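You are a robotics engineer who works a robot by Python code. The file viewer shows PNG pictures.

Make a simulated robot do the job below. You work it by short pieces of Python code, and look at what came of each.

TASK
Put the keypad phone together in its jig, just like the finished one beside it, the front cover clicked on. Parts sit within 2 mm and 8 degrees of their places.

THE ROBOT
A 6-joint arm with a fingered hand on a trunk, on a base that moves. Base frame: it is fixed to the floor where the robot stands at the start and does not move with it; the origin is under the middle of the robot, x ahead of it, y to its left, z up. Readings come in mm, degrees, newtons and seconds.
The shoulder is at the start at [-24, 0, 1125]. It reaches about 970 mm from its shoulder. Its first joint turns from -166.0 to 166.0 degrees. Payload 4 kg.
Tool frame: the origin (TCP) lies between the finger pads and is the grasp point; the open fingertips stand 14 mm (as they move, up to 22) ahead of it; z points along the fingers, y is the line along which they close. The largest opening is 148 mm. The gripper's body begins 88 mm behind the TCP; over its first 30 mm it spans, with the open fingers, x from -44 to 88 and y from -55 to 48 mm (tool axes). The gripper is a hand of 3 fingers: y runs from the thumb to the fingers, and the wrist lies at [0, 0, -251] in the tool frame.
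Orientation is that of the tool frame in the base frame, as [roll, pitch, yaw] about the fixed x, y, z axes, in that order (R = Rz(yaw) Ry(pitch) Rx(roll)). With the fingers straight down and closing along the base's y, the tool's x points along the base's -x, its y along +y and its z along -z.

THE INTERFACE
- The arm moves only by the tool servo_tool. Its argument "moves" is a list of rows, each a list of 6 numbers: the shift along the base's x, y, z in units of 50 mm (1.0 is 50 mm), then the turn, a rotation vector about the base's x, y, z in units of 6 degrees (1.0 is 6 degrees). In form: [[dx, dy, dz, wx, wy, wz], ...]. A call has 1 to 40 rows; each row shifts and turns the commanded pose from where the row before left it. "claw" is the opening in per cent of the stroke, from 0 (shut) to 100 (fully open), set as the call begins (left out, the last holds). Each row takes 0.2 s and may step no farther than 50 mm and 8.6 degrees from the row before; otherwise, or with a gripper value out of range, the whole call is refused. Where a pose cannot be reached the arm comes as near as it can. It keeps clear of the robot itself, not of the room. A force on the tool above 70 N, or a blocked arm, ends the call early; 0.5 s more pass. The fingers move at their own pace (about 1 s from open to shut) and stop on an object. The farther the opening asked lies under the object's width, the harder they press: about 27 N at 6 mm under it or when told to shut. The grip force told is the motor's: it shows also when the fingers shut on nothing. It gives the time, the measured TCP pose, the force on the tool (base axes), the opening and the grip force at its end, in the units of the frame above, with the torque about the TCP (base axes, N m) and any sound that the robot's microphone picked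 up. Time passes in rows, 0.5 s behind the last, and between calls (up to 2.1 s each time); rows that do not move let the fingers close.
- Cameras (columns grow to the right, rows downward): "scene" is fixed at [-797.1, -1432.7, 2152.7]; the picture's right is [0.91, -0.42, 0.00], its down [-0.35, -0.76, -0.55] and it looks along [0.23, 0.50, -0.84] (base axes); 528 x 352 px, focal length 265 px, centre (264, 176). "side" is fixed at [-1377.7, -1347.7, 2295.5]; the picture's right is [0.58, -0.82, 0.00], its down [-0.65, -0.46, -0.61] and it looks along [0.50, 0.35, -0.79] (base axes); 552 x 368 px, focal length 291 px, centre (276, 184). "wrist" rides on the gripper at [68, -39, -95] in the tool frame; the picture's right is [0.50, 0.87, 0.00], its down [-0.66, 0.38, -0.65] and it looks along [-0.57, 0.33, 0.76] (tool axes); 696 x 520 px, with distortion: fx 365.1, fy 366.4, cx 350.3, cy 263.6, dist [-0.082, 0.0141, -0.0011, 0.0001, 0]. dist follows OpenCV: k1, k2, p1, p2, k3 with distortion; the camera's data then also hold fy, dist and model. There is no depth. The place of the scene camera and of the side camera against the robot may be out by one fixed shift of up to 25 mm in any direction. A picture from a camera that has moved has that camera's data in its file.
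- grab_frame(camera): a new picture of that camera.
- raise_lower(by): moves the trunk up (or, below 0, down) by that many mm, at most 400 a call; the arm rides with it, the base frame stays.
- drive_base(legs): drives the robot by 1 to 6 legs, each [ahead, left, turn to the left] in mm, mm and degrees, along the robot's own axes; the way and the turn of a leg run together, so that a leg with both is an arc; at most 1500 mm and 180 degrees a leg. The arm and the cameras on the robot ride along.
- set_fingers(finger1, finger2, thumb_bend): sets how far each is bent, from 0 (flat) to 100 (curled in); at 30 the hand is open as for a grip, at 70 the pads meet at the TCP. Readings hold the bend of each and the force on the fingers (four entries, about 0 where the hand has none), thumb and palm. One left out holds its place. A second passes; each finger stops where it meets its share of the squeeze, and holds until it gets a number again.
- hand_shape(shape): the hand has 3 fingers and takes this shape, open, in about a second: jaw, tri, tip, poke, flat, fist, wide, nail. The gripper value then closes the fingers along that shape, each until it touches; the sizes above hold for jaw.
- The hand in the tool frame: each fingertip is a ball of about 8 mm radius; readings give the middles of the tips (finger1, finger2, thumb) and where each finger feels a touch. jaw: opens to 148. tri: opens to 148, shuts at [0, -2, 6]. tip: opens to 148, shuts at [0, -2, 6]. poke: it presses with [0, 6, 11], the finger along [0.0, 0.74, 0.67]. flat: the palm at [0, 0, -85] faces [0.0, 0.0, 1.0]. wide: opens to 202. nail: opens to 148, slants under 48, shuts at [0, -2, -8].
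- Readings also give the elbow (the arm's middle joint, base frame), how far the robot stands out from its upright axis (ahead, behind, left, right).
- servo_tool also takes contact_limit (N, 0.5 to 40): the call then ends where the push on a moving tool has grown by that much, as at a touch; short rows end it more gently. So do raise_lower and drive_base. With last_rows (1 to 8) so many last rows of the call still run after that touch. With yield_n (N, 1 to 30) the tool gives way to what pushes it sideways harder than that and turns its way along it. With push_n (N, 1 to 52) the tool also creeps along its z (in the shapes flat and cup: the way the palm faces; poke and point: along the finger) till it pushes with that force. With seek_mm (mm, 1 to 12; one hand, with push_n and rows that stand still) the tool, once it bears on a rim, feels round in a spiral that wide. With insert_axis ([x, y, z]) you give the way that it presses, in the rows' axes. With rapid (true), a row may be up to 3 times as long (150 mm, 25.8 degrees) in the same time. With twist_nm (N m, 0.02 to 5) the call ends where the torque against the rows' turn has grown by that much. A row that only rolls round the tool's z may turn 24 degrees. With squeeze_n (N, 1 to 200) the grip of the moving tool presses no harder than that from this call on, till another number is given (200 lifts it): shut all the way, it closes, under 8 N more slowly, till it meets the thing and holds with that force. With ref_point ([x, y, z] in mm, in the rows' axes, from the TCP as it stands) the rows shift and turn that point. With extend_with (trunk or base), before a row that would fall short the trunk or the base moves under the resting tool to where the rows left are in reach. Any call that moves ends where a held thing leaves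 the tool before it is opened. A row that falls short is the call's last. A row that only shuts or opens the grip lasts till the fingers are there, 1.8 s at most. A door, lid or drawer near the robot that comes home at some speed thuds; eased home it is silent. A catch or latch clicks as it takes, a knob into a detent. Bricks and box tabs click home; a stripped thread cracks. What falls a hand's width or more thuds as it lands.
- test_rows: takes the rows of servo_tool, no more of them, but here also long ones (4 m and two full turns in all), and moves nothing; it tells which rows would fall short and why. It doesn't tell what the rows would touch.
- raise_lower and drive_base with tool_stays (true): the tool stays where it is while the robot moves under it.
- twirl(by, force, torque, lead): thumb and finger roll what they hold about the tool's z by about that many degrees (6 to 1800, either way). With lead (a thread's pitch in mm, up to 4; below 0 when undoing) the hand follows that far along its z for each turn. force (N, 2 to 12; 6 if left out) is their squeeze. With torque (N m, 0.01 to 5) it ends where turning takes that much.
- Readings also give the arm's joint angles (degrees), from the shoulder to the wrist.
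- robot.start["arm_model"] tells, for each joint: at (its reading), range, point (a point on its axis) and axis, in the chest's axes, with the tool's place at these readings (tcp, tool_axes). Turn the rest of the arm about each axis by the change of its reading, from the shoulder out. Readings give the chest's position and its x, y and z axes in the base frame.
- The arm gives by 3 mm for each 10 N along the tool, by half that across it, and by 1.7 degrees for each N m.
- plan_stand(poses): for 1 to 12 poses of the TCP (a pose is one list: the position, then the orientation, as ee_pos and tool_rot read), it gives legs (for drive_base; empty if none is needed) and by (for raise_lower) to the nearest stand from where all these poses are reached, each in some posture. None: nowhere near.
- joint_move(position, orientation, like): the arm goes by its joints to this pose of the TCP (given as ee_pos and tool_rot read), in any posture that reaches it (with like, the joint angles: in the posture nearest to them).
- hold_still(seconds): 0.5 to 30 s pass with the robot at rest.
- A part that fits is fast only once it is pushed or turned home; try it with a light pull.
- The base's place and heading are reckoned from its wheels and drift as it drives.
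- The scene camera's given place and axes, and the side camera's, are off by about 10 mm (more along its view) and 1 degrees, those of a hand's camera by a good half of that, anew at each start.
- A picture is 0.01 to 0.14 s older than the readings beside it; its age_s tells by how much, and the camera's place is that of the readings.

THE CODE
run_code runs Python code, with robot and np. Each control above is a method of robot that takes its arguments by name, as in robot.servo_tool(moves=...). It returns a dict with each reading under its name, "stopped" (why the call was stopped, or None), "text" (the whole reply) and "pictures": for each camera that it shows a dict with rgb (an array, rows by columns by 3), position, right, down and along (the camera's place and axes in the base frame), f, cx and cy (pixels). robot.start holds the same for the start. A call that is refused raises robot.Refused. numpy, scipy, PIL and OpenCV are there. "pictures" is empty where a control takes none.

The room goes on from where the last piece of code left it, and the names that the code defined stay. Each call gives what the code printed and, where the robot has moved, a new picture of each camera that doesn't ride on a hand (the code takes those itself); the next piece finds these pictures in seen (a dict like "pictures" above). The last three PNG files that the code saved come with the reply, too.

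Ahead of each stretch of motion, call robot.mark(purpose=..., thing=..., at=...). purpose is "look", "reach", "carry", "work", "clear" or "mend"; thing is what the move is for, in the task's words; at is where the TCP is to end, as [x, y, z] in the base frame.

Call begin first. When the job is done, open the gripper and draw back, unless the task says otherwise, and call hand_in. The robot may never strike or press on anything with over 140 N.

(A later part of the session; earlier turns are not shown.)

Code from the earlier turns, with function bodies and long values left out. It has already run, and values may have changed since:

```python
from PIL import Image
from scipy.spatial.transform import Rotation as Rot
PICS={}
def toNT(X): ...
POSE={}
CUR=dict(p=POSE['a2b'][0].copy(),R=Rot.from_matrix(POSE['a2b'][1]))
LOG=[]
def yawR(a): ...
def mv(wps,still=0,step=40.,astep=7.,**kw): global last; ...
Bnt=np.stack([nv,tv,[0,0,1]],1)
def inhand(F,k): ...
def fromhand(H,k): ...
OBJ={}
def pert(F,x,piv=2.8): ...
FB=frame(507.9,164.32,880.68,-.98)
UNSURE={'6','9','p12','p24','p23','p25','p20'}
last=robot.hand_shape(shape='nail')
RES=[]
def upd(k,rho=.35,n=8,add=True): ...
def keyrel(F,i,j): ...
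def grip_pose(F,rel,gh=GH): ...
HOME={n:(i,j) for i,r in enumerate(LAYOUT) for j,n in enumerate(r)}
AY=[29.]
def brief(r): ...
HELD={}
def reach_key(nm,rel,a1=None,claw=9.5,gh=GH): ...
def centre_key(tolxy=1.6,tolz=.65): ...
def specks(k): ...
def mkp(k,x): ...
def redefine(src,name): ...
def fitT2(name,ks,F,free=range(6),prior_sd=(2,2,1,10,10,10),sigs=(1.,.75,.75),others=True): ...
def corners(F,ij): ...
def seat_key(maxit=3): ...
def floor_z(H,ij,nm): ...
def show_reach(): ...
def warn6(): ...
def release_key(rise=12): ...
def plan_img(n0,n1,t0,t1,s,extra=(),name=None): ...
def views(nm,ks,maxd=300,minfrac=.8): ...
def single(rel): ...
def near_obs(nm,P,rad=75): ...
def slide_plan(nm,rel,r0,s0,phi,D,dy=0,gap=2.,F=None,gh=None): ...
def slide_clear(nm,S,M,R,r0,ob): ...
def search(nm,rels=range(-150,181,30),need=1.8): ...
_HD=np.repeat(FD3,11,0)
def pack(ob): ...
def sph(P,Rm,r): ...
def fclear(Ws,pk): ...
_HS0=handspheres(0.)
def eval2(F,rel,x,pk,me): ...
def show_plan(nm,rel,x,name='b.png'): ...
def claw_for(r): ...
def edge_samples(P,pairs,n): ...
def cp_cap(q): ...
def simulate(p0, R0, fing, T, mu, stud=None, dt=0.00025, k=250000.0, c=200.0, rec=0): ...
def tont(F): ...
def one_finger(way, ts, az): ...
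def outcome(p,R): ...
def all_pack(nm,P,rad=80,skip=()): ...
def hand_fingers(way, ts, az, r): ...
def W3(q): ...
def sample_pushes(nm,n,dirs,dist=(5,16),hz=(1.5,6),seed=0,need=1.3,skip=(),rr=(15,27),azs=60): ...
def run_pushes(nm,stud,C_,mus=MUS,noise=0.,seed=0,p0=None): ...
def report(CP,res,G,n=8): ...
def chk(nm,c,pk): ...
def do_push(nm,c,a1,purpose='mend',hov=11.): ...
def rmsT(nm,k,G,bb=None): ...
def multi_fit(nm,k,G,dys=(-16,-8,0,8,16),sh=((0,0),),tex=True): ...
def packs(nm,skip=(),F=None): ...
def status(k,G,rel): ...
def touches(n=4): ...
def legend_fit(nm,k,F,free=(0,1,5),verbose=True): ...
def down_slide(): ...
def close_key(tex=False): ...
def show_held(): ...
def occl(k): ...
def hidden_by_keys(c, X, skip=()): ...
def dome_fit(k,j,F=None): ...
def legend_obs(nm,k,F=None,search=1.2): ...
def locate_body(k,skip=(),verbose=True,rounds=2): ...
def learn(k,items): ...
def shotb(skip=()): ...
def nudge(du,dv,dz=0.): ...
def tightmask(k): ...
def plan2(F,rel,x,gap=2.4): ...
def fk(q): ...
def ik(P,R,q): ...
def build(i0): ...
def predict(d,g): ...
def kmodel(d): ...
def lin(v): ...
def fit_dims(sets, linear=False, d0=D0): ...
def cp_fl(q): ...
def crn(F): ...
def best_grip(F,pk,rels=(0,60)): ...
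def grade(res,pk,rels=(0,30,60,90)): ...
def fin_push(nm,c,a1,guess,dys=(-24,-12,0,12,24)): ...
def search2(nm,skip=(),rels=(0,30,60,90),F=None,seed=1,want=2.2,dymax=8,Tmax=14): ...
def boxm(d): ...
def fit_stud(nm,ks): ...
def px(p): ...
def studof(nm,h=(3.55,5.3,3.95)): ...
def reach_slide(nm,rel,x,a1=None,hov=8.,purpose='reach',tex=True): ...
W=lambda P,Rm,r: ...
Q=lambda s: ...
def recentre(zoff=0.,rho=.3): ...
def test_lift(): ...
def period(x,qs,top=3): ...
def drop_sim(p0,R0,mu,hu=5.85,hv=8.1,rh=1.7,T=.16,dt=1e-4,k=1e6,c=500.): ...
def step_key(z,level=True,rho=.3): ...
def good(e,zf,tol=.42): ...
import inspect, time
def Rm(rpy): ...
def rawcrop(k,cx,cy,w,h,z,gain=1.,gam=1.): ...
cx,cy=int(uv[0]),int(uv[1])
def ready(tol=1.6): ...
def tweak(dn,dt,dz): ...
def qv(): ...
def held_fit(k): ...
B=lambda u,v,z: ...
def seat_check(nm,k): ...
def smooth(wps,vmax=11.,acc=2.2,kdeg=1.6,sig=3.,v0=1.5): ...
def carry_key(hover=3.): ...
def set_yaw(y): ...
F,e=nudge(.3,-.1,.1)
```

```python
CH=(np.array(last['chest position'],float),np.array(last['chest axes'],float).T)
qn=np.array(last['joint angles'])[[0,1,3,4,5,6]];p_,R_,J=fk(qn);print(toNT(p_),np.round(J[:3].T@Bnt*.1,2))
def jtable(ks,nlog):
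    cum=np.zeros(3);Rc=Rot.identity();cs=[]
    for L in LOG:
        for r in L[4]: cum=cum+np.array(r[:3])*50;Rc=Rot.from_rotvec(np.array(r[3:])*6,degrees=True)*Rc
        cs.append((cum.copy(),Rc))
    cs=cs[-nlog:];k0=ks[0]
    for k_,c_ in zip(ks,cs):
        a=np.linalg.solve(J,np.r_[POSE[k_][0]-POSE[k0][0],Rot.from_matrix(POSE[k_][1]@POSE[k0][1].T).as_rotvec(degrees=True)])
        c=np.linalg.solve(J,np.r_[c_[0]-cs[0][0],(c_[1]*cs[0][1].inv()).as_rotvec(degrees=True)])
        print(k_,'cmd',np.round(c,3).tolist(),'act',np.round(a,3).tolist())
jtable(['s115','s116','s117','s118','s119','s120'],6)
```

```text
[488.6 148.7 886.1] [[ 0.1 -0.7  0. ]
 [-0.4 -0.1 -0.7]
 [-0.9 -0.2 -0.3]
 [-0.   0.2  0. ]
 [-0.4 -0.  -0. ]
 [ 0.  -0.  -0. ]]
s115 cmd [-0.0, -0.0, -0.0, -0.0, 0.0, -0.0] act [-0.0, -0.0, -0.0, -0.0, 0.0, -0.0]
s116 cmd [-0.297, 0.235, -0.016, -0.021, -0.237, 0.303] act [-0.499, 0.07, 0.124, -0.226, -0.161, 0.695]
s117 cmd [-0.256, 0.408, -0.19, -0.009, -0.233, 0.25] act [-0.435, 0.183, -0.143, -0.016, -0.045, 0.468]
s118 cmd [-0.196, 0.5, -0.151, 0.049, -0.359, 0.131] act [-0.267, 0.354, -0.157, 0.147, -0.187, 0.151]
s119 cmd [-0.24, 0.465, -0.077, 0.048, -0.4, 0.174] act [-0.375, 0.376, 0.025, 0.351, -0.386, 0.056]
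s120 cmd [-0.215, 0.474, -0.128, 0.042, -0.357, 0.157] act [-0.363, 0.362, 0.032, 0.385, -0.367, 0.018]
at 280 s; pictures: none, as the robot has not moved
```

```python
def wdelta(d):
    global CH
    CH=(np.array(last['chest position'],float),np.array(last['chest axes'],float).T)
    J=fk(np.array(last['joint angles'])[[0,1,3,4,5,6]])[2];Jw=J[:,3:];dq=np.linalg.solve(Jw[[0,1,5]],np.r_[d[:2],0]);x=Jw@dq
    return x[:3],Rot.from_rotvec(x[3:],degrees=True),dq
def wnudge(du,dv):
    dp,dR,dq=wdelta(FB[1]@[du,dv,0]);print('wrist',dq.round(2),'dz',dp[2].round(2))
    mv([(CUR['p']+dp,dR*CUR['R'],2.)],still=0)
    if last['stopped']: RES[:]=[]
    k=shotb();upd(k);return held_fit(k)
F,e=wnudge(.55,-.25);print(last['stopped'],good(e,2.7))
```

```text
wrist [-0.2 -0.1  0.2] dz -0.0
t 280.1  ee [488.9 147.4 885.6] F [0.2, -0.2, 0.4] gap 7.3 ff [1.9, 2.0, 1.5] tips [[9.8, 6.0, -7.8], [-10.0, 5.8, -7.8], [0.2, -11.0, -7.7]] touch [[8.4, 0.9, -0.5], [-6.0, 1.5, -1.3], [3.9, -5.6, -0.1]] j6 34.7 
body loc s121 [489.45, 146.55, 886.16] moved [-0.05, 0.01, 0.24] rot [0.02, 0.01, 0.03] sd [0.03, 0.03, 0.09] J00:0.0 J10:0.0 J20:0.1 J30:0.2 7:0.0 2:0.0 8:0.1 5:0.1 *:0.0
resid [-0.33 -0.81  0.04]
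key vs pocket [0.38, -1.1, 2.38, 0.15, 0.02, -0.06] in hand [0.4, 0.72, 3.1, 120.3, 0.05, 0.02] rms 0.066 touch True
None False
at 280 s; pictures: scene, side
```

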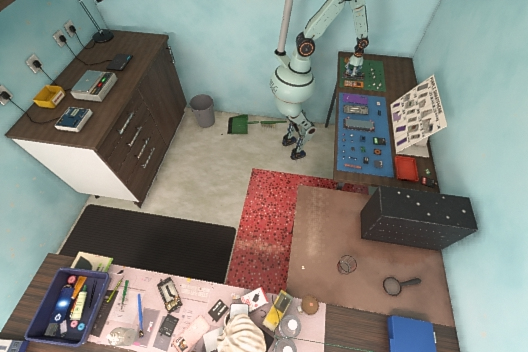

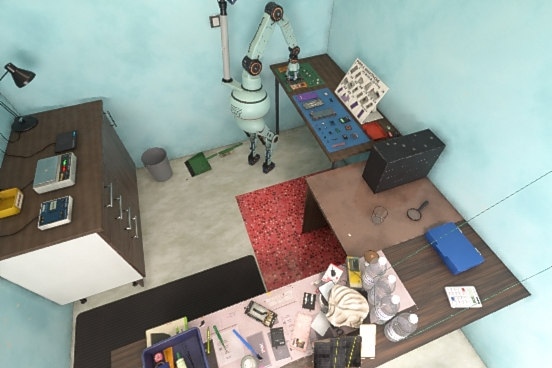

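```python
jtable(['s115','s116','s117','s118','s119','s120','s121'],7);print(last['joint angles'])
for k_ in ['s115','s116','s117','s118','s119','s120','s121']: print(k_,(toNT(np.array(PICS[k_]['ee']))-toNT(POSE[k_][0])).round(2))
```

```text
s115 cmd [-0.0, -0.0, -0.0, -0.0, 0.0, -0.0] act [-0.0, -0.0, -0.0, -0.0, 0.0, -0.0]
s116 cmd [-0.297, 0.235, -0.016, -0.021, -0.237, 0.303] act [-0.499, 0.07, 0.124, -0.226, -0.161, 0.695]
s117 cmd [-0.256, 0.408, -0.19, -0.009, -0.233, 0.25] act [-0.435, 0.183, -0.143, -0.016, -0.045, 0.468]
s118 cmd [-0.196, 0.5, -0.151, 0.049, -0.359, 0.131] act [-0.267, 0.354, -0.157, 0.147, -0.187, 0.151]
s119 cmd [-0.24, 0.465, -0.077, 0.048, -0.4, 0.174] act [-0.375, 0.376, 0.025, 0.351, -0.386, 0.056]
s120 cmd [-0.215, 0.474, -0.128, 0.042, -0.357, 0.157] act [-0.363, 0.362, 0.032, 0.385, -0.367, 0.018]
s121 cmd [-0.215, 0.474, -0.128, -0.13, -0.478, 0.315] act [-0.215, 0.359, -0.026, 0.068, -0.383, 0.114]
[22.4, 20.3, 0.0, 129.7, 7.6, 23.1, 34.7]
s115 [-0.4  0.8 -0. ]
s116 [-0.2  1.3 -0.1]
s117 [0.  1.8 0.3]
s118 [-0.6  1.2  0.1]
s119 [ 0.2  1.2 -0.8]
s120 [ 0.2  1.1 -0.7]
s121 [-0.6  0.9 -0.6]
at 280 s; pictures: none, as the robot has not moved
```

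```python
F,e=step_key(2.7,rho=.2);print(last['stopped'],good(e,2.7,.46))
```

```text
delta [-0.5  0.6  0.2]
t 280.7  ee [489.4 147.2 886.3] F [0.0, 0.2, -0.3] gap 6.2 ff [1.7, 1.9, 1.5] tips [[9.8, 6.0, -7.8], [-10.4, 4.8, -8.0], [0.3, -12.7, -8.0]] touch [[6.6, 0.1, -0.6], [-3.4, 5.0, -1.1], [3.8, -6.6, 0.2]] j6 34.7 
body loc s122 [488.71, 146.38, 886.26] moved [-0.05, -0.02, 0.16] rot [0.02, -0.0, 0.1] sd [0.03, 0.03, 0.09] J00:0.1 J10:0.1 J20:0.1 J30:0.2 7:0.1 2:0.1 8:0.1 5:0.1 *:0.0
resid [-0.36 -1.23 -0.21]
WARNING sag 0.73
key vs pocket [-0.87, -1.25, 1.74, 0.13, 0.01, 0.01] in hand [0.16, 0.26, 3.83, 120.3, 0.05, 0.02] rms 0.071 touch True
None False
at 281 s; pictures: scene, side
```

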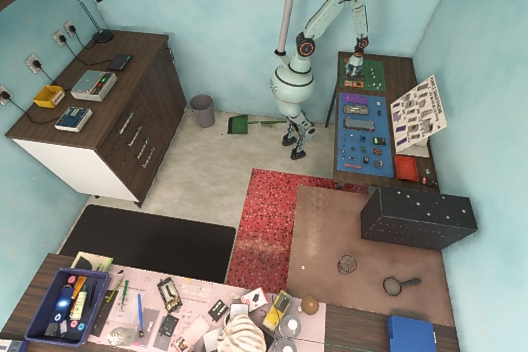

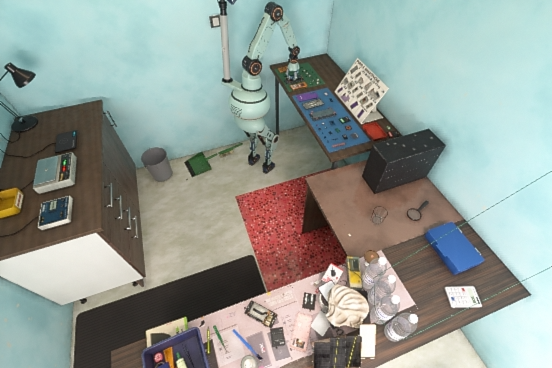

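```python
Image.fromarray(np.hstack([rawcrop('s121',cx,cy,25,45,10,1.5,.8),rawcrop('s122',cx,cy,25,45,10,1.5,.8)])).save('c1.png');touches(2)
```

```text
touch z [[-1.3, -1.2], [-0.9, -1.0], [-0.3, -0.2]] mean [[6.4, -0.2, -1.2], [-3.6, 5.1, -1.0], [4.8, -6.8, -0.2]] ff [1.5 2.  1.4] gap 6.1 None
at 282 s; pictures: scene, side, c1.png
```

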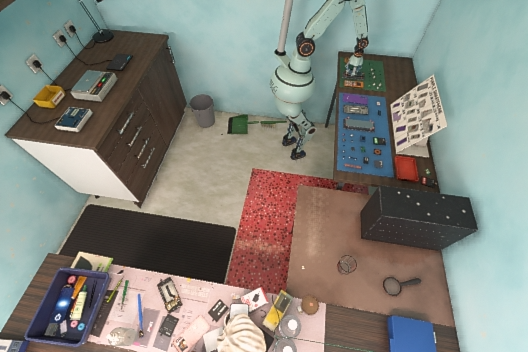

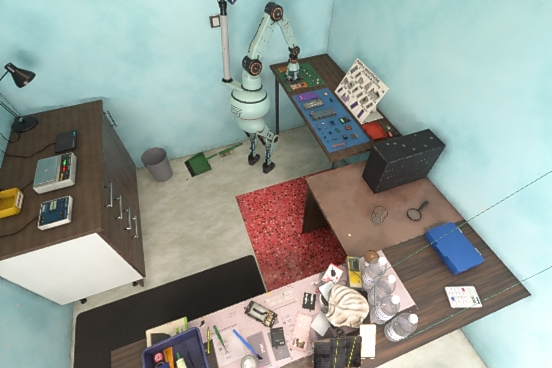

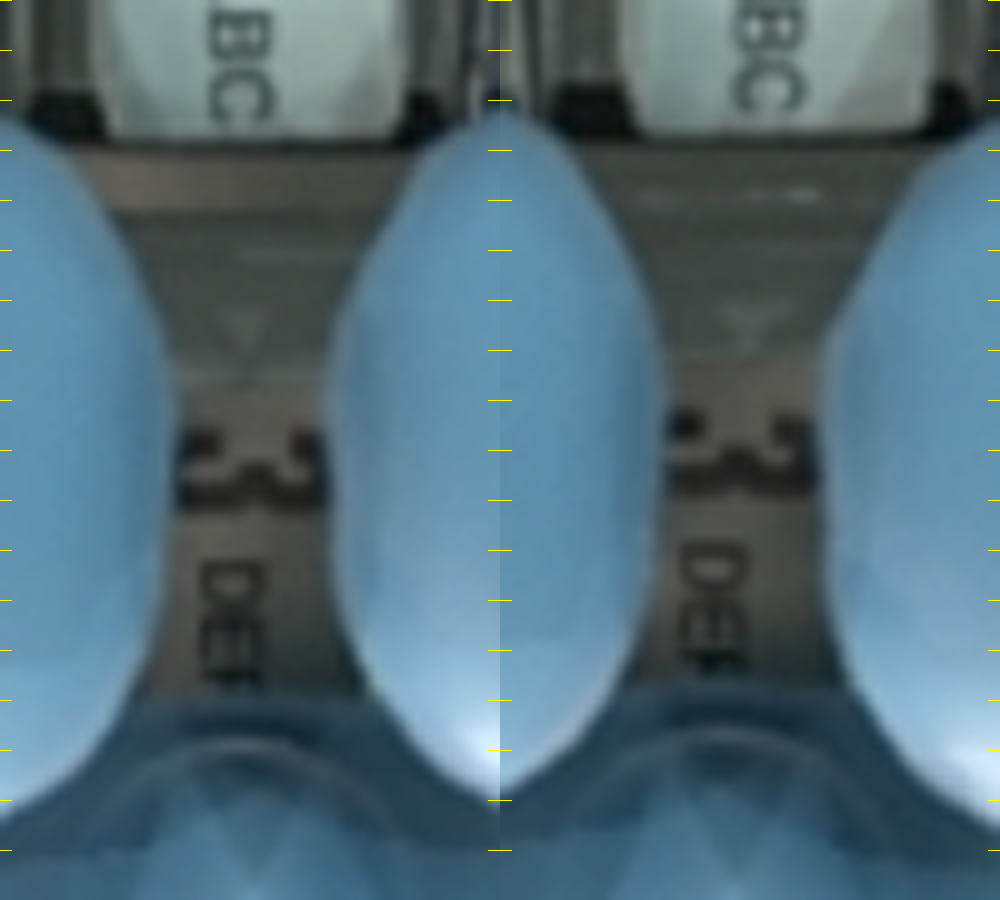

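```python
k='s122';H=HELD['H'];h=H[0].copy();h[2]-=.4;h[:2]+=.4*.86*np.array([.866,-.5])
F1=legend_fit('3',k,fromhand((h,H[1]),k),free=(0,1));HELD['H']=inhand(F1,k);print(keyrel(F1,*HOME['3']).round(2))
F,e=step_key(2.6,rho=.45);print(last['stopped'],good(e,2.7,.46))
```

```text
legend s122 [0.44, 0.09, 3.43, 120.3, 0.05, 0.02] rms 0.07 n 683 sd [0. 0.]
[-0.9 -0.9  2.1  0.1  0.   0. ]
delta [0.7 0.2 0.3]
t 282.2  ee [488.9 148.2 885.7] F [0.0, 0.3, 0.4] gap 5.5 ff [2.1, 1.6, 1.6] tips [[8.9, 5.3, -7.7], [-9.3, 5.1, -7.7], [0.0, -11.3, -7.3]] touch [[8.0, 1.9, 0.1], [-3.9, 2.6, -1.2], [3.6, -5.6, -0.2]] j6 35.0 
body loc s123 [489.53, 147.52, 886.25] moved [-0.04, 0.01, 0.23] rot [0.03, 0.04, 0.11] sd [0.03, 0.03, 0.1] J00:0.1 J10:0.1 J20:0.1 J30:0.2 7:0.1 2:0.0 5:0.1 *:0.0
resid [-0.11 -0.37 -0.55]
WARNING sag 0.72
key vs pocket [0.02, 0.27, 1.42, 0.16, 0.13, -0.08] in hand [0.52, 0.15, 4.15, 120.3, 0.05, 0.02] rms 0.085 touch True
None True
at 282 s; pictures: scene, side
```

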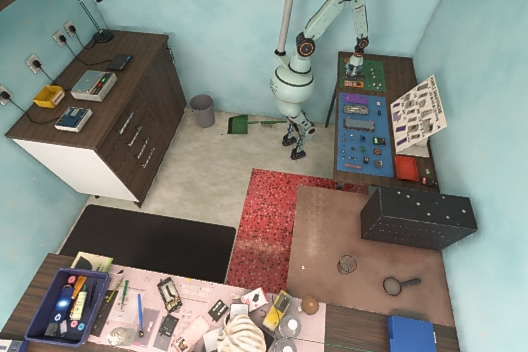

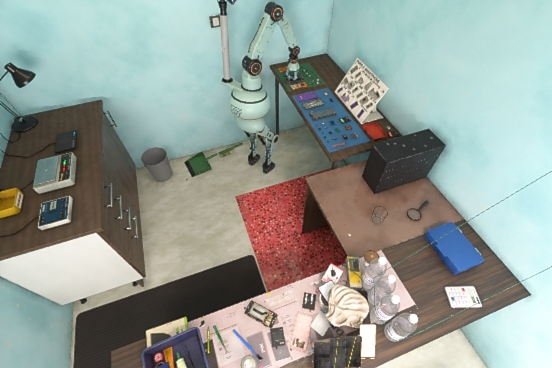

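```python
release_key();HELD.pop('r0',None)
```

```text
t 283.0  ee [488.8 148.1 885.8] F [0.11, -0.09, 0.34] gap 10.2 ff [0.0, 0.0, 0.0] tips [[10.1, 7.1, -8.9], [-10.7, 5.5, -8.1], [-0.2, -14.1, -6.9]] touch None j6 35.0 
t 283.8  ee [488.4 148.  896.6] F [0.1, 0.1, -0.5] gap 10.8 ff [0.1, 0.1, 0.0] tips [[10.1, 7.1, -8.9], [-11.5, 7.2, -7.7], [0.1, -14.0, -7.8]] touch None j6 35.4 
body loc s124 [489.24, 147.52, 897.74] moved [-0.03, 0.02, 0.1] rot [0.02, -0.01, 0.06] sd [0.03, 0.04, 0.08] J00:0.0 J10:0.2 J20:0.1 J30:0.2 J51:0.0 7:0.1 2:0.0 TORCH:0.1 8:0.1 5:0.1 *:0.1
resid [-0.4  -0.3  -0.92]
SEAT 3 [-0.19, 0.52, 0.77, 0.47, 0.4, 1.05] flat fit [-0.08, 0.25, 0.45, 0.79]
at 284 s; pictures: scene, side, c2.png
```

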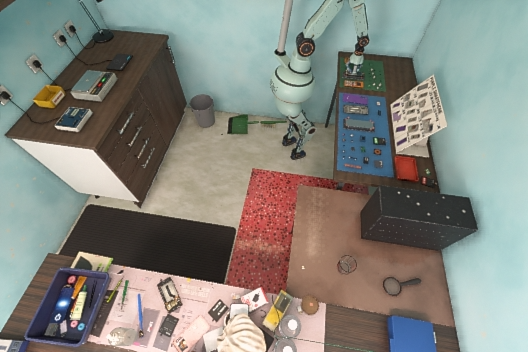

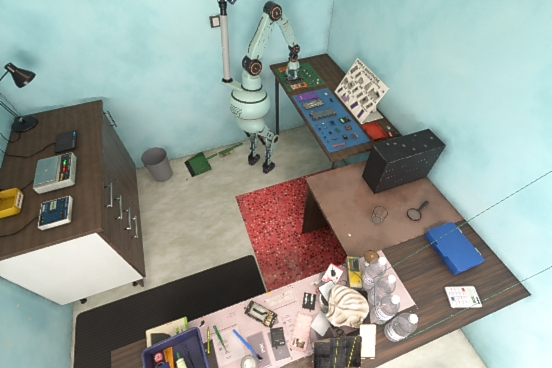

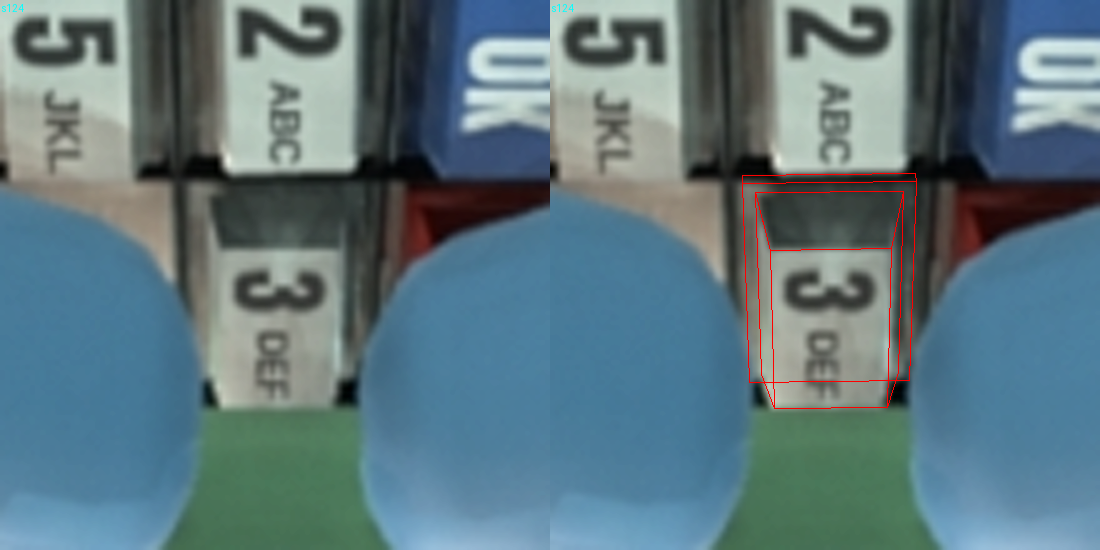

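```python
GH=2.9
def ready(tol=1.6):
    k=HELD['k'];G=OBJ[HELD['nm']][1];o=(grip_pose(G,HELD['rel'],GH)[0]-POSE[k][0])@G[1];return np.hypot(*o[:2])<tol and -.4<o[2]<.55
SOL2={}
for nm in ['0','CALL','4','1']: SOL2[nm]=search2(nm,rels=(240,60))
print({k_:toNT(v[1][0]).round(1).tolist() for k_,v in OBJ.items() if k_.startswith('p')})
```

```text
0 rel 240 clear 2.2 p00 key 1.1 x [19.0, 0.0, -0.1, 3.0, 0.2]
   0 rel 60 clear 2.2 p11 key 1.1 x [20.0, -0.0, 5.8, 4.0, 0.0]
   CALL rel 240 clear 2.2 p05 key 1.1 x [18.5, -0.0, -16.8, 3.1, 0.0]
   CALL rel 60 clear -2.2 p05 key 1.1 x [16.1, -1.5, -21.8, 3.2, -3.6]
   4 rel 240 clear 1.2 p03 key 1.1 x [22.0, -0.1, -17.4, 9.6, 0.2]
   4 rel 60 clear 1.0 p14 key 1.0 x [18.5, 1.5, -0.1, 0.0, 8.0]
   1 rel 240 clear -2.7 p15 key 1.1 x [18.4, -1.0, -18.7, 5.6, -1.6]
   1 rel 60 clear 2.2 p15 key 1.1 x [18.7, -1.5, -13.5, 2.2, -5.0]
{'p00': [630.6, 257.8, 852.4], 'p01': [629.7, 217.5, 852.4], 'p02': [629.0, 177.2, 852.4], 'p03': [628.3, 137.6, 852.4], 'p04': [627.7, 97.9, 852.4], 'p05': [627.0, 58.0, 852.4], 'p10': [670.2, 256.7, 852.4], 'p11': [669.3, 216.5, 852.4], 'p12': [669.2, 176.5, 852.4], 'p13': [668.4, 136.5, 852.4], 'p14': [667.4, 96.7, 852.4], 'p15': [666.7, 56.7, 852.4], 'p20': [710.4, 256.4, 852.4], 'p21': [709.5, 215.8, 852.4], 'p22': [708.9, 175.7, 852.4], 'p23': [708.1, 136.2, 852.4], 'p24': [707.0, 96.4, 852.4], 'p25': [706.1, 55.9, 852.4]}
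at 284 s; pictures: none, as the robot has not moved
```

```python
k=reach_slide('0',240,SOL2['0'][240],a1=-125.,hov=9.);show_plan('0',240,SOL2['0'][240])
```

```text
t 285.6  ee [657.7 225.3 865.4] F [-0.8, 1.0, -0.9] gap 21.1 ff [0.1, 0.0, 0.1] tips [[16.5, 8.6, -7.7], [-15.9, 9.3, -8.3], [0.9, -18.9, -8.0]] touch None j6 48.3 
loc s125 [658.08 225.54 865.24] d [-0.13  0.65 -0.37] sd [0.15 0.16 0.24] 11 bad ['p00']
resid [1.44 1.69 0.44]
[(6.66, [655.61, 218.36, 852.65, -4.38]), (6.66, [655.61, 218.36, 852.65, -4.37]), (6.66, [655.61, 218.36, 852.65, -4.37]), (6.66, [655.61, 218.36, 852.65, -4.37])]
plan now ((np.float64(2.453611630805826), 'p11'), np.float64(1.1262555446110163), np.float64(2.899999999999975)) hand off [-2.1 -1.9 -0.7] r [18.6 18.4 18.9]
at 286 s; pictures: scene, side, c1.png, b.png
```

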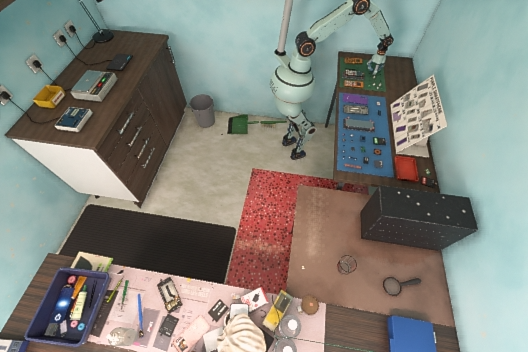

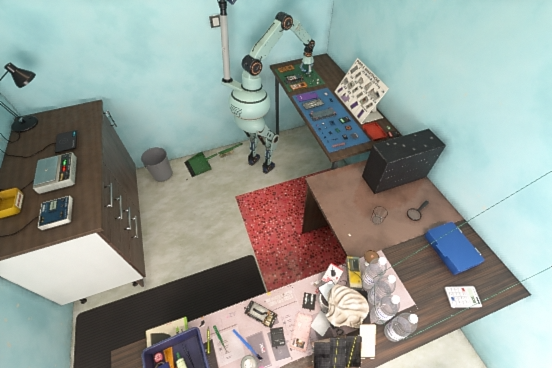

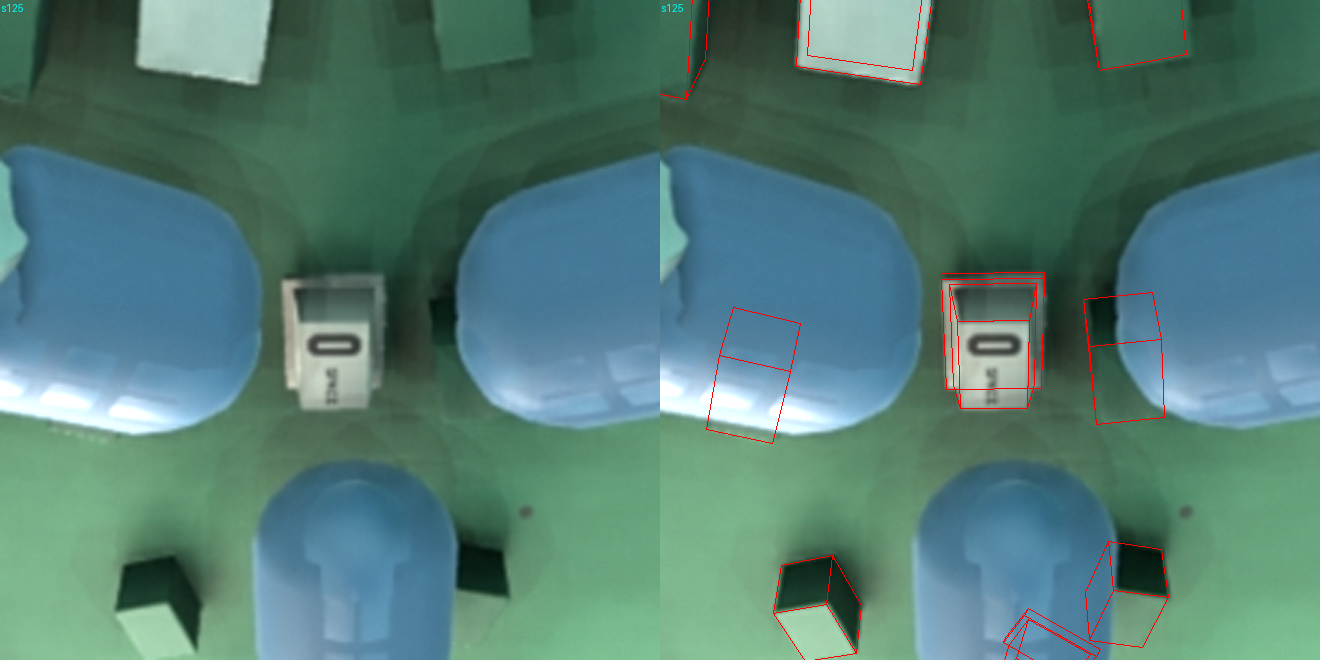

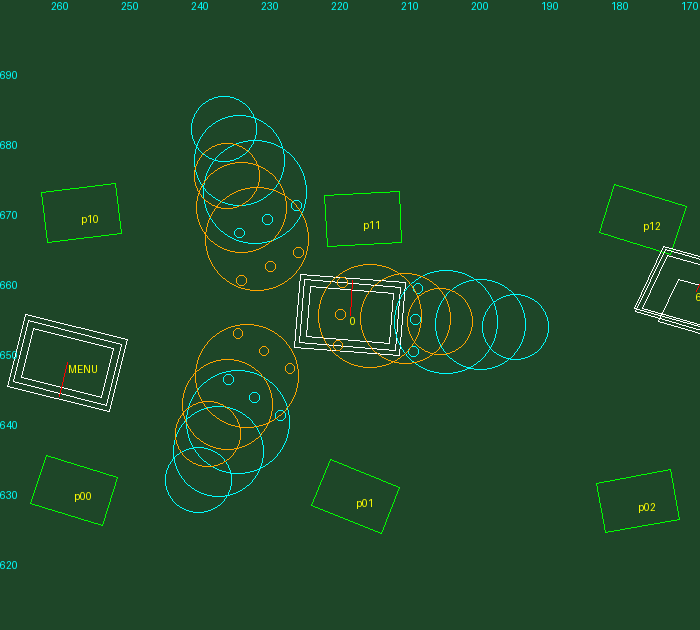

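```python
down_slide()
print(last['stopped'],ready())
```

```text
t 287.2  ee [657.1 227.6 853.1] F [0.4, 0.9, 0.3] gap 21.1 ff [0.1, 0.0, 0.0] tips [[16.5, 8.6, -7.7], [-15.9, 9.3, -8.3], [0.9, -18.9, -8.0]] touch None j6 48.0 
t 288.3  ee [656.5 227.6 856.1] F [0.21, -0.17, 0.33] gap 12.7 ff [0.0, 0.0, 0.0] tips [[12.5, 7.1, -8.4], [-10.9, 6.0, -8.5], [-0.5, -12.6, -9.3]] touch None j6 48.0 
loc s126 [657.55 227.32 855.17] d [ 0.4  -0.34 -0.53] sd [0.17 0.18 0.25] 9 bad ['p00']
resid [ 1.66  1.04 -0.12]
[(4.8, [655.23, 222.27, 852.65, -3.58]), (4.8, [655.23, 222.27, 852.65, -3.58]), (4.8, [655.23, 222.28, 852.65, -3.57])]
tips in key frame [[14.5, 12.3, 10.9], [1.5, -7.2, 11.1], [-9.1, 11.3, 11.8]] height 2.52 rel -120.9 hand tilt [ 0.2 -0.2]
closing clearance (np.float64(1.5365613025124247), 'p11') centre off (key frame) [-2.  -5.2  0.4]
None False
at 288 s; pictures: scene, side, c1.png
```

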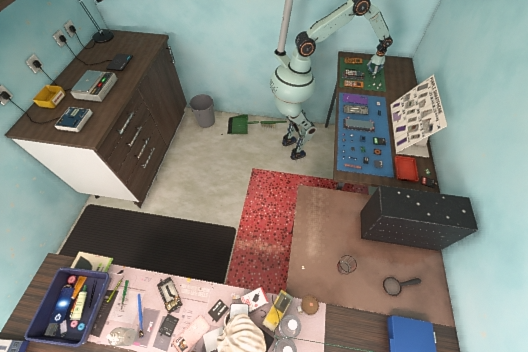

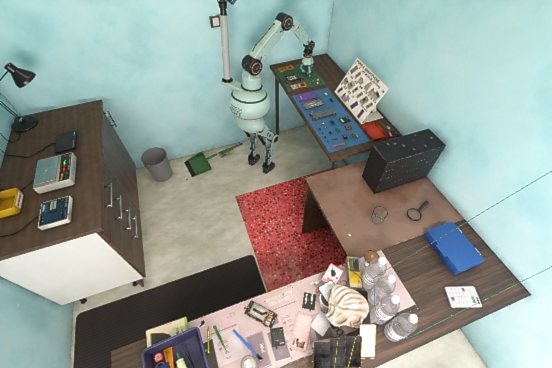

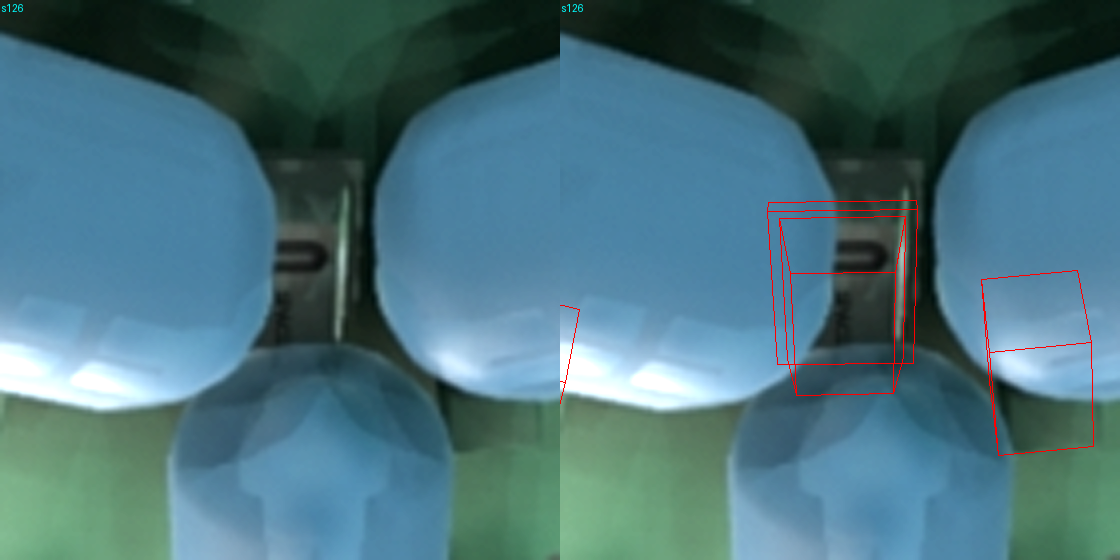

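```python
k='s126';G=pert(OBJ['0'][1],np.r_[.3,4.7,0,0,0,-1]);G=multi_fit('0',k,G,dys=(-4,0,4),sh=((0,0),(0,.6),(0,-.6)));status(k,G,240);print(ready())
src=inspect.getsource(down_slide).replace("i,d=single(rel);d=F[1]@d;G=(F[0]+(M-S)-d*(x[0]-14.9-2.4) if x[3]+x[0]-14.9>2.4 and not last['stopped'] else F[0],F[1])\n    G=multi_fit(nm,k,G,dys=(-8,0,8));status(k,G,rel)",
"i,d=single(rel);d=F[1]@d;rr=np.linalg.norm(np.array(last['fingertips'])[:,:2],axis=1).mean();pu=max(0,(F[0]-POSE[k][0])@d-(rr-11.3));G=(F[0]-d*pu,F[1]);print('pushed',round(pu,1))\n    G=multi_fit(nm,k,G,dys=(-8,0,8),sh=((0,0),(0,1),(0,-1)) if pu else ((0,0),));status(k,G,rel)")
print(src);redefine(src,'down_slide')
```

```text
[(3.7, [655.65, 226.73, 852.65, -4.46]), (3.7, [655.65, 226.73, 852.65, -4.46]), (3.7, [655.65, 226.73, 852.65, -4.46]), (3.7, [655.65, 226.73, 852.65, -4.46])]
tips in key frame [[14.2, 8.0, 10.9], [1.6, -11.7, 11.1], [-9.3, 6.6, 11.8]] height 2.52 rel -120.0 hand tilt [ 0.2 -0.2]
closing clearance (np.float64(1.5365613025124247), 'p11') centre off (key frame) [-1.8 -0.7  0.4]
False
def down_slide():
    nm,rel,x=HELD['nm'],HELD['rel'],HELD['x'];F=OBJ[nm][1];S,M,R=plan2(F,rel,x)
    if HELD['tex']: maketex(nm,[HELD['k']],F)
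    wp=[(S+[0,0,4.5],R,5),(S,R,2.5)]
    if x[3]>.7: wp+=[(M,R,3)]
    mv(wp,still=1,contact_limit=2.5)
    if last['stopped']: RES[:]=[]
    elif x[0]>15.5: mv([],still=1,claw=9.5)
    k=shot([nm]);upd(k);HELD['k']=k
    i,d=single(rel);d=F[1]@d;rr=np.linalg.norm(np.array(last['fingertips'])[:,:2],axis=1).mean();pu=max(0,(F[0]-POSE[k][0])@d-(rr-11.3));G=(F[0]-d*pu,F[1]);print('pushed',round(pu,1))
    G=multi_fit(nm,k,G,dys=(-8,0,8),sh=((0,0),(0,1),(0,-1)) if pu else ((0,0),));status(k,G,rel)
at 288 s; pictures: c1.png
```

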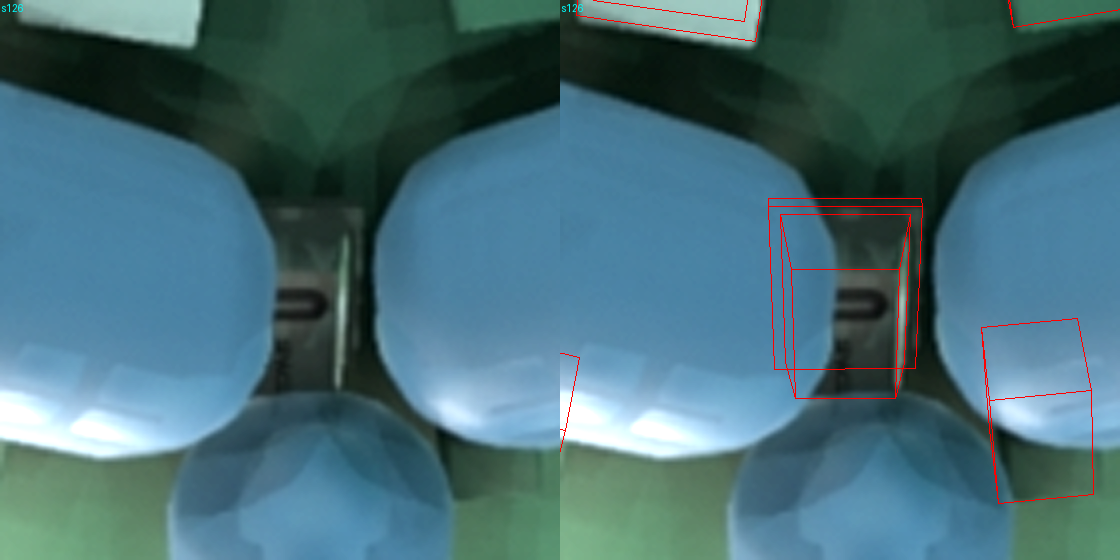

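```python
COFF=np.array([.35,.55,0])
def grip_pose(F,rel,gh=2.9):
    k=int(round(rel/30))%12;off=np.zeros(3)
    if k%2==1: off=np.array([2.2 if k%4==1 else -2.2,0,0])
    R=Rot.from_matrix(F[1]@Bnt.T)*yawR(rel)
    return F[0]+F[1]@(off+[0,0,gh])-R.apply(COFF),R
def sph(P,Rm_,r): return P+(_HS0[:,:3]+_HD*r+COFF)@Rm_.T
recentre(.1,rho=.45);print(ready())
```

```text
delta [-1.7  0.4  0.5]
t 289.1  ee [655.9 227.9 855.1] F [-0.3, -0.1, 0.6] gap 13.4 ff [0.0, 0.1, 0.0] tips [[12.2, 8.0, -7.6], [-12.8, 7.6, -7.6], [0.1, -14.8, -7.9]] touch None j6 48.1 
loc s127 [655.84 228.4  855.22] d [ 0.04  0.43 -0.2 ] sd [0.16 0.16 0.23] 10 bad ['p00']
resid [ 1.45  1.54 -0.45]
[(4.93, [655.63, 227.01, 852.65, -5.7])]
tips in key frame [[12.9, 8.3, 10.2], [0.5, -13.4, 10.2], [-12.9, 8.7, 10.4]] height 2.57 rel -118.8 hand tilt [ 0.3 -0.3]
closing clearance (np.float64(1.8071559162995445), 'p00') centre off (key frame) [-0.7 -1.4  0.3]
False
at 289 s; pictures: scene, side, c1.png
```

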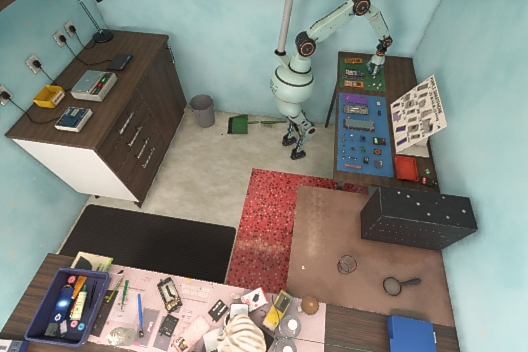

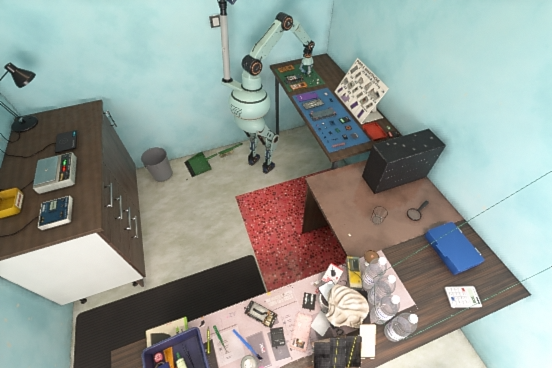

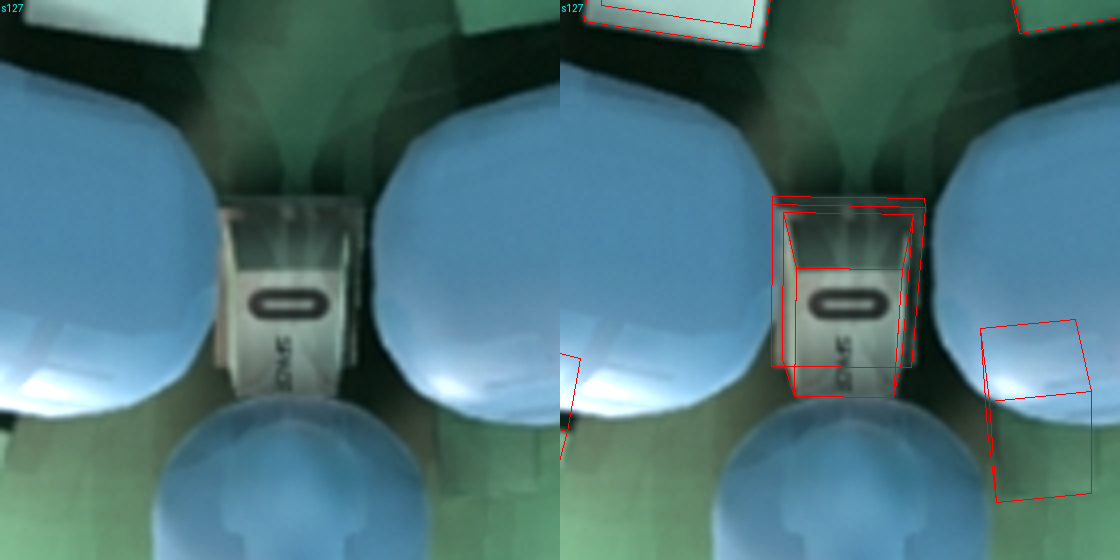

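```python
close_key();print('along,q',qv())
```

```text
t 290.3  ee [655.9 227.7 855.4] F [-0.24, -0.11, 0.2] gap 6.1 ff [1.5, 1.7, 2.1] tips [[9.3, 5.5, -8.2], [-9.9, 5.6, -7.8], [-0.7, -10.7, -7.8]] touch [[6.9, 1.6, 0.0], [-3.7, 5.9, 0.0], [3.3, -6.1, 0.0]] j6 48.0 
loc s128 [656.09 227.83 855.47] d [ 0.04  0.04 -0.24] sd [0.15 0.17 0.24] 9 bad ['p00']
resid [ 1.37  0.88 -0.16]
[(2.32, [0.5, 0.21, 2.82, 119.9]), (2.32, [0.51, 0.21, 2.82, 119.89]), (2.32, [0.51, 0.21, 2.82, 119.9])]
legend s128 [0.53, 0.25, 2.82, 118.23, -0.39, 0.12] rms 0.064 n 637 sd [0.  0.  0.7]
legend s128 [0.54, 0.27, 2.82, 117.75, -0.39, 0.12] rms 0.062 n 633 sd [0.  0.  0.6]
r [10.8 11.4 10.7]
touch z [[0.1, 0.4], [0.0, -0.3], [-0.3, -0.3]] mean [[7.1, 0.9, 0.2], [-4.4, 6.1, -0.2], [3.6, -5.8, -0.3]] ff [1.6 1.8 2.2] gap 5.6 None
along,q (np.float64(0.34), np.float64(2.76))
at 291 s; pictures: scene, side, c1.png
```

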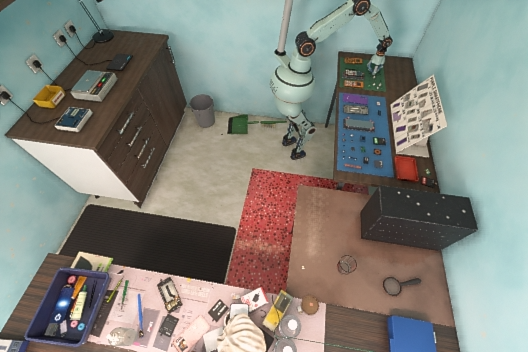

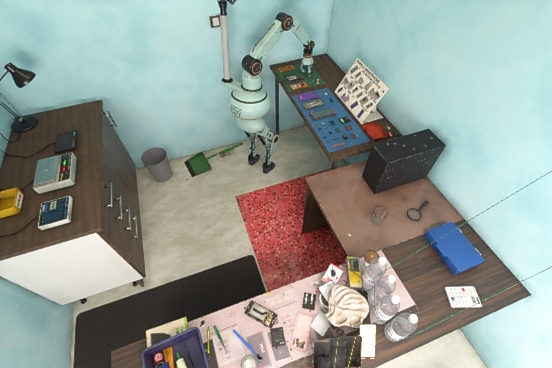

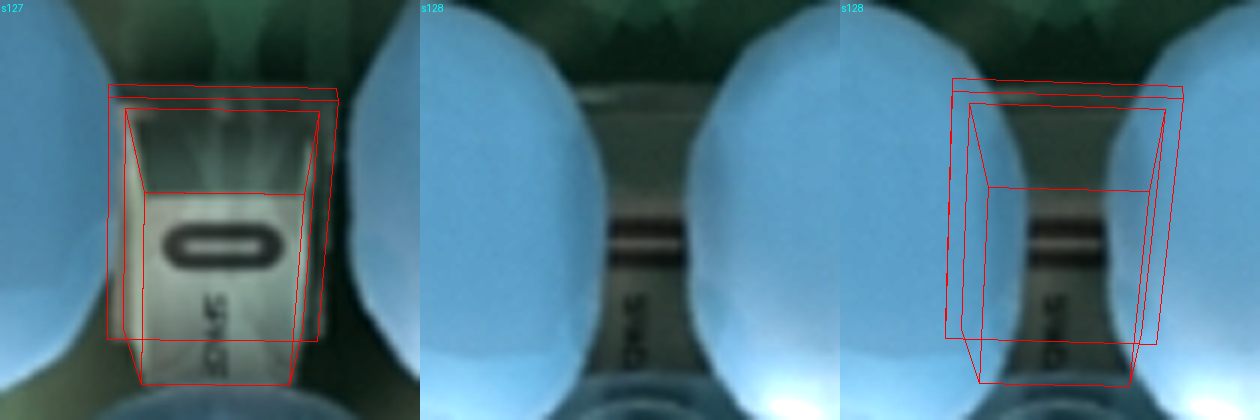

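```python
Image.fromarray(np.hstack([rawcrop(k_,cx,cy,22,45,8,1.6,.8) for k_ in ('s80','s114','s128','s91')])).save('c1.png')
```

```text
at 291 s; pictures: c1.png
```

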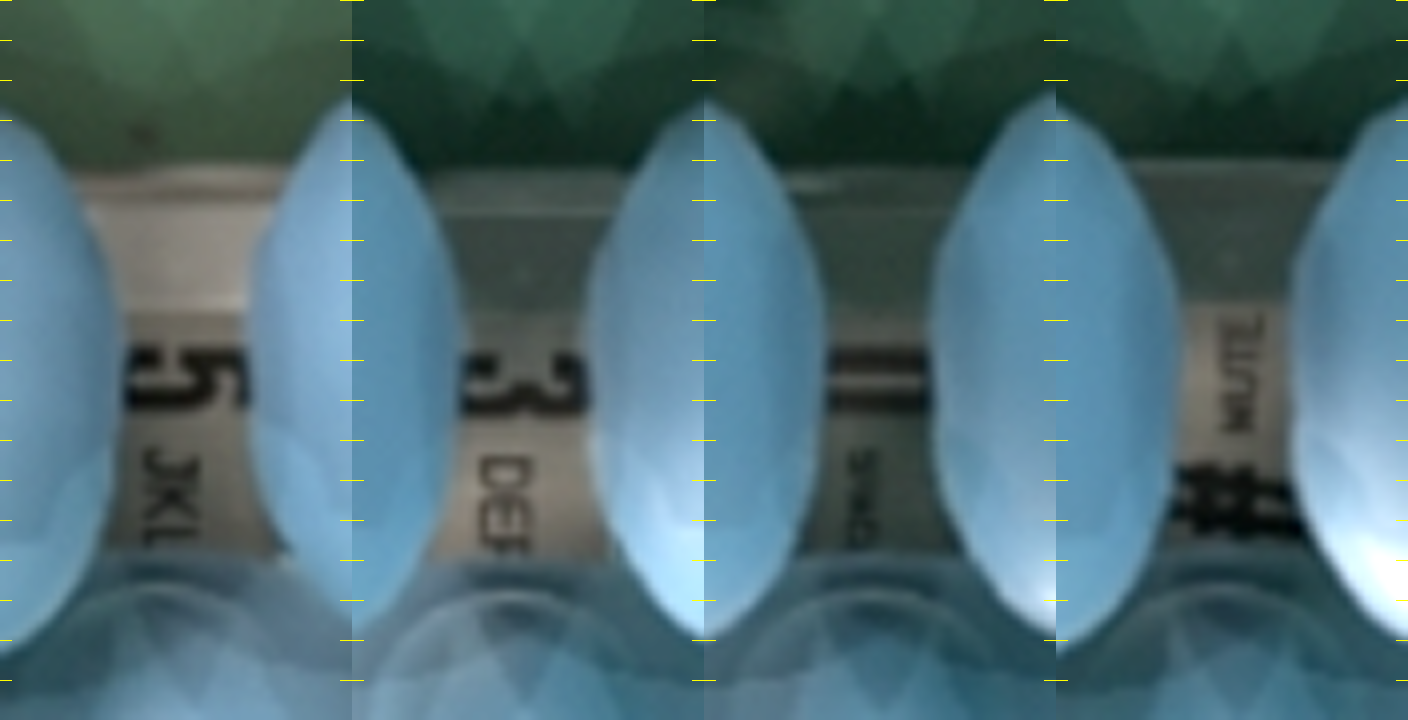

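```python
def set_z(z):
    k=HELD['kl'];H=HELD['H'];h=H[0].copy();d=z-h[2];h[2]=z;h[:2]-=d*.86*np.array([.866,-.5]);HELD['H']=inhand(legend_fit(HELD['nm'],k,fromhand((h,H[1]),k),free=(0,1)),k)
set_yaw(119.7);set_z(3.05)
HELD['a1']=-121.
k=carry_key(3);print(last['stopped'],AY,qv())
```

```text
legend s128 [0.5, 0.2, 2.82, 119.7, -0.39, 0.12] rms 0.064 n 619 sd [0. 0.]
legend s128 [0.35, 0.31, 3.05, 119.7, -0.39, 0.12] rms 0.065 n 642 sd [0. 0.]
rows 29 vmax 10.0
t 297.7  ee [450.9 165.  887.4] F [-0.4, 1.2, 0.0] gap 5.6 ff [2.2, 1.7, 1.9] tips [[9.3, 5.5, -8.2], [-9.9, 5.6, -7.8], [-0.7, -10.7, -7.8]] touch [[7.2, 0.1, 0.3], [-5.3, 2.9, 0.5], [3.6, -6.9, -0.3]] j6 39.7 
body loc s129 [451.65, 164.26, 886.95] moved [-0.15, 0.03, 0.38] rot [-0.01, -0.11, 0.17] sd [0.04, 0.11, 0.16] J00:0.1 J10:0.0 END:1.0 7:0.4 *:0.1 3:0.1
resid [-0.22 -0.62 -0.94]
WARNING sag 0.27
key vs pocket [-0.79, -0.88, 2.95, -0.15, 0.15, -0.09] in hand [0.24, 0.13, 3.32, 119.7, -0.39, 0.12] rms 0.049 touch True
floor 3.1
None [np.float64(-120.68272228194206)] (np.float64(0.15), np.float64(3.01))
at 298 s; pictures: scene, side, c1.png
```

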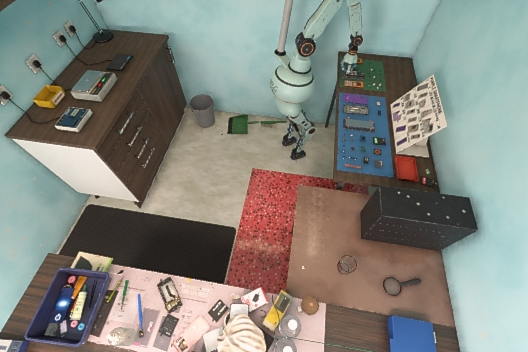

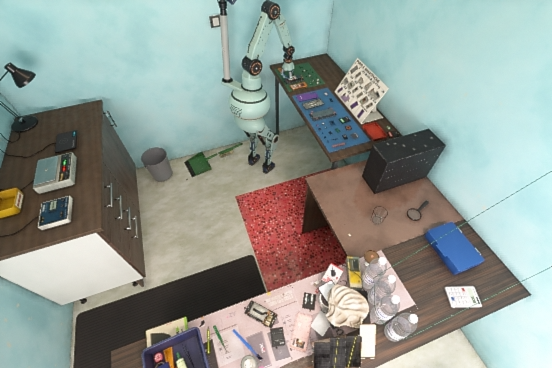

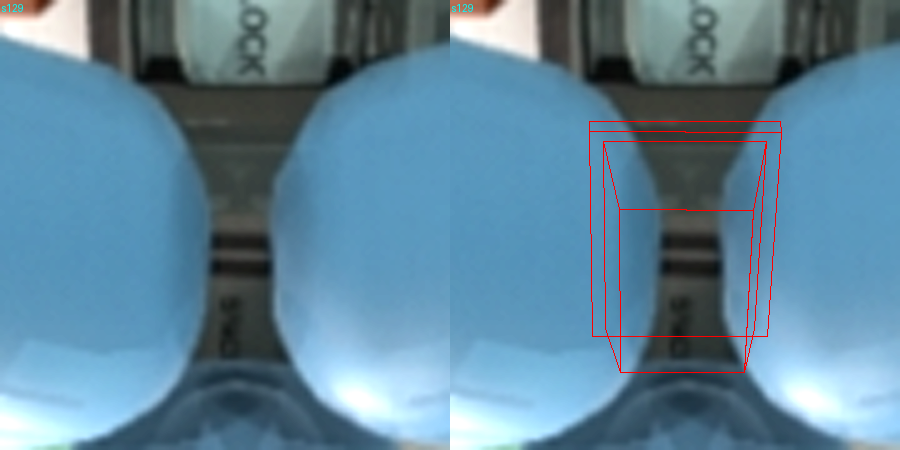

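```python
k='s129';locate_body(k,skip=['END']);print(keyrel(fromhand(HELD['H'],k),5,1).round(2))
```

```text
body loc s129 [451.58, 164.36, 887.12] moved [-0.07, 0.1, 0.16] rot [0.0, -0.04, 0.11] sd [0.04, 0.11, 0.15] J00:0.1 J10:0.1 7:0.3 *:0.2 3:0.1
[-0.9 -0.8  3.1 -0.2  0.1 -0. ]
at 298 s; pictures: none, as the robot has not moved
```

```python
UNSURE.add('END')
F,e=step_key(3.0);print(last['stopped'],good(e,2.7,.45))
```

```text
delta [ 0.8  0.7 -0.3]
t 298.2  ee [453.3 166.  888.4] F [0.1, -0.1, 0.8] gap 5.6 ff [2.3, 1.6, 1.9] tips [[9.3, 5.5, -8.2], [-9.9, 5.6, -7.8], [-0.7, -10.7, -7.8]] touch [[7.5, 0.4, -0.2], [-5.0, 3.2, 0.8], [3.0, -5.9, -0.5]] j6 40.0 
body loc s130 [452.83, 165.34, 887.31] moved [-0.07, 0.08, 0.25] rot [-0.01, -0.06, 0.05] sd [0.03, 0.1, 0.15] J00:0.1 J10:0.1 7:0.2 *:0.1 3:0.1
resid [ 0.02 -0.41 -0.23]
key vs pocket [0.35, 0.23, 3.31, -0.18, 0.15, -0.06] in hand [0.25, 0.11, 3.32, 119.7, -0.39, 0.12] rms 0.048 touch True
None True
at 298 s; pictures: scene, side
```

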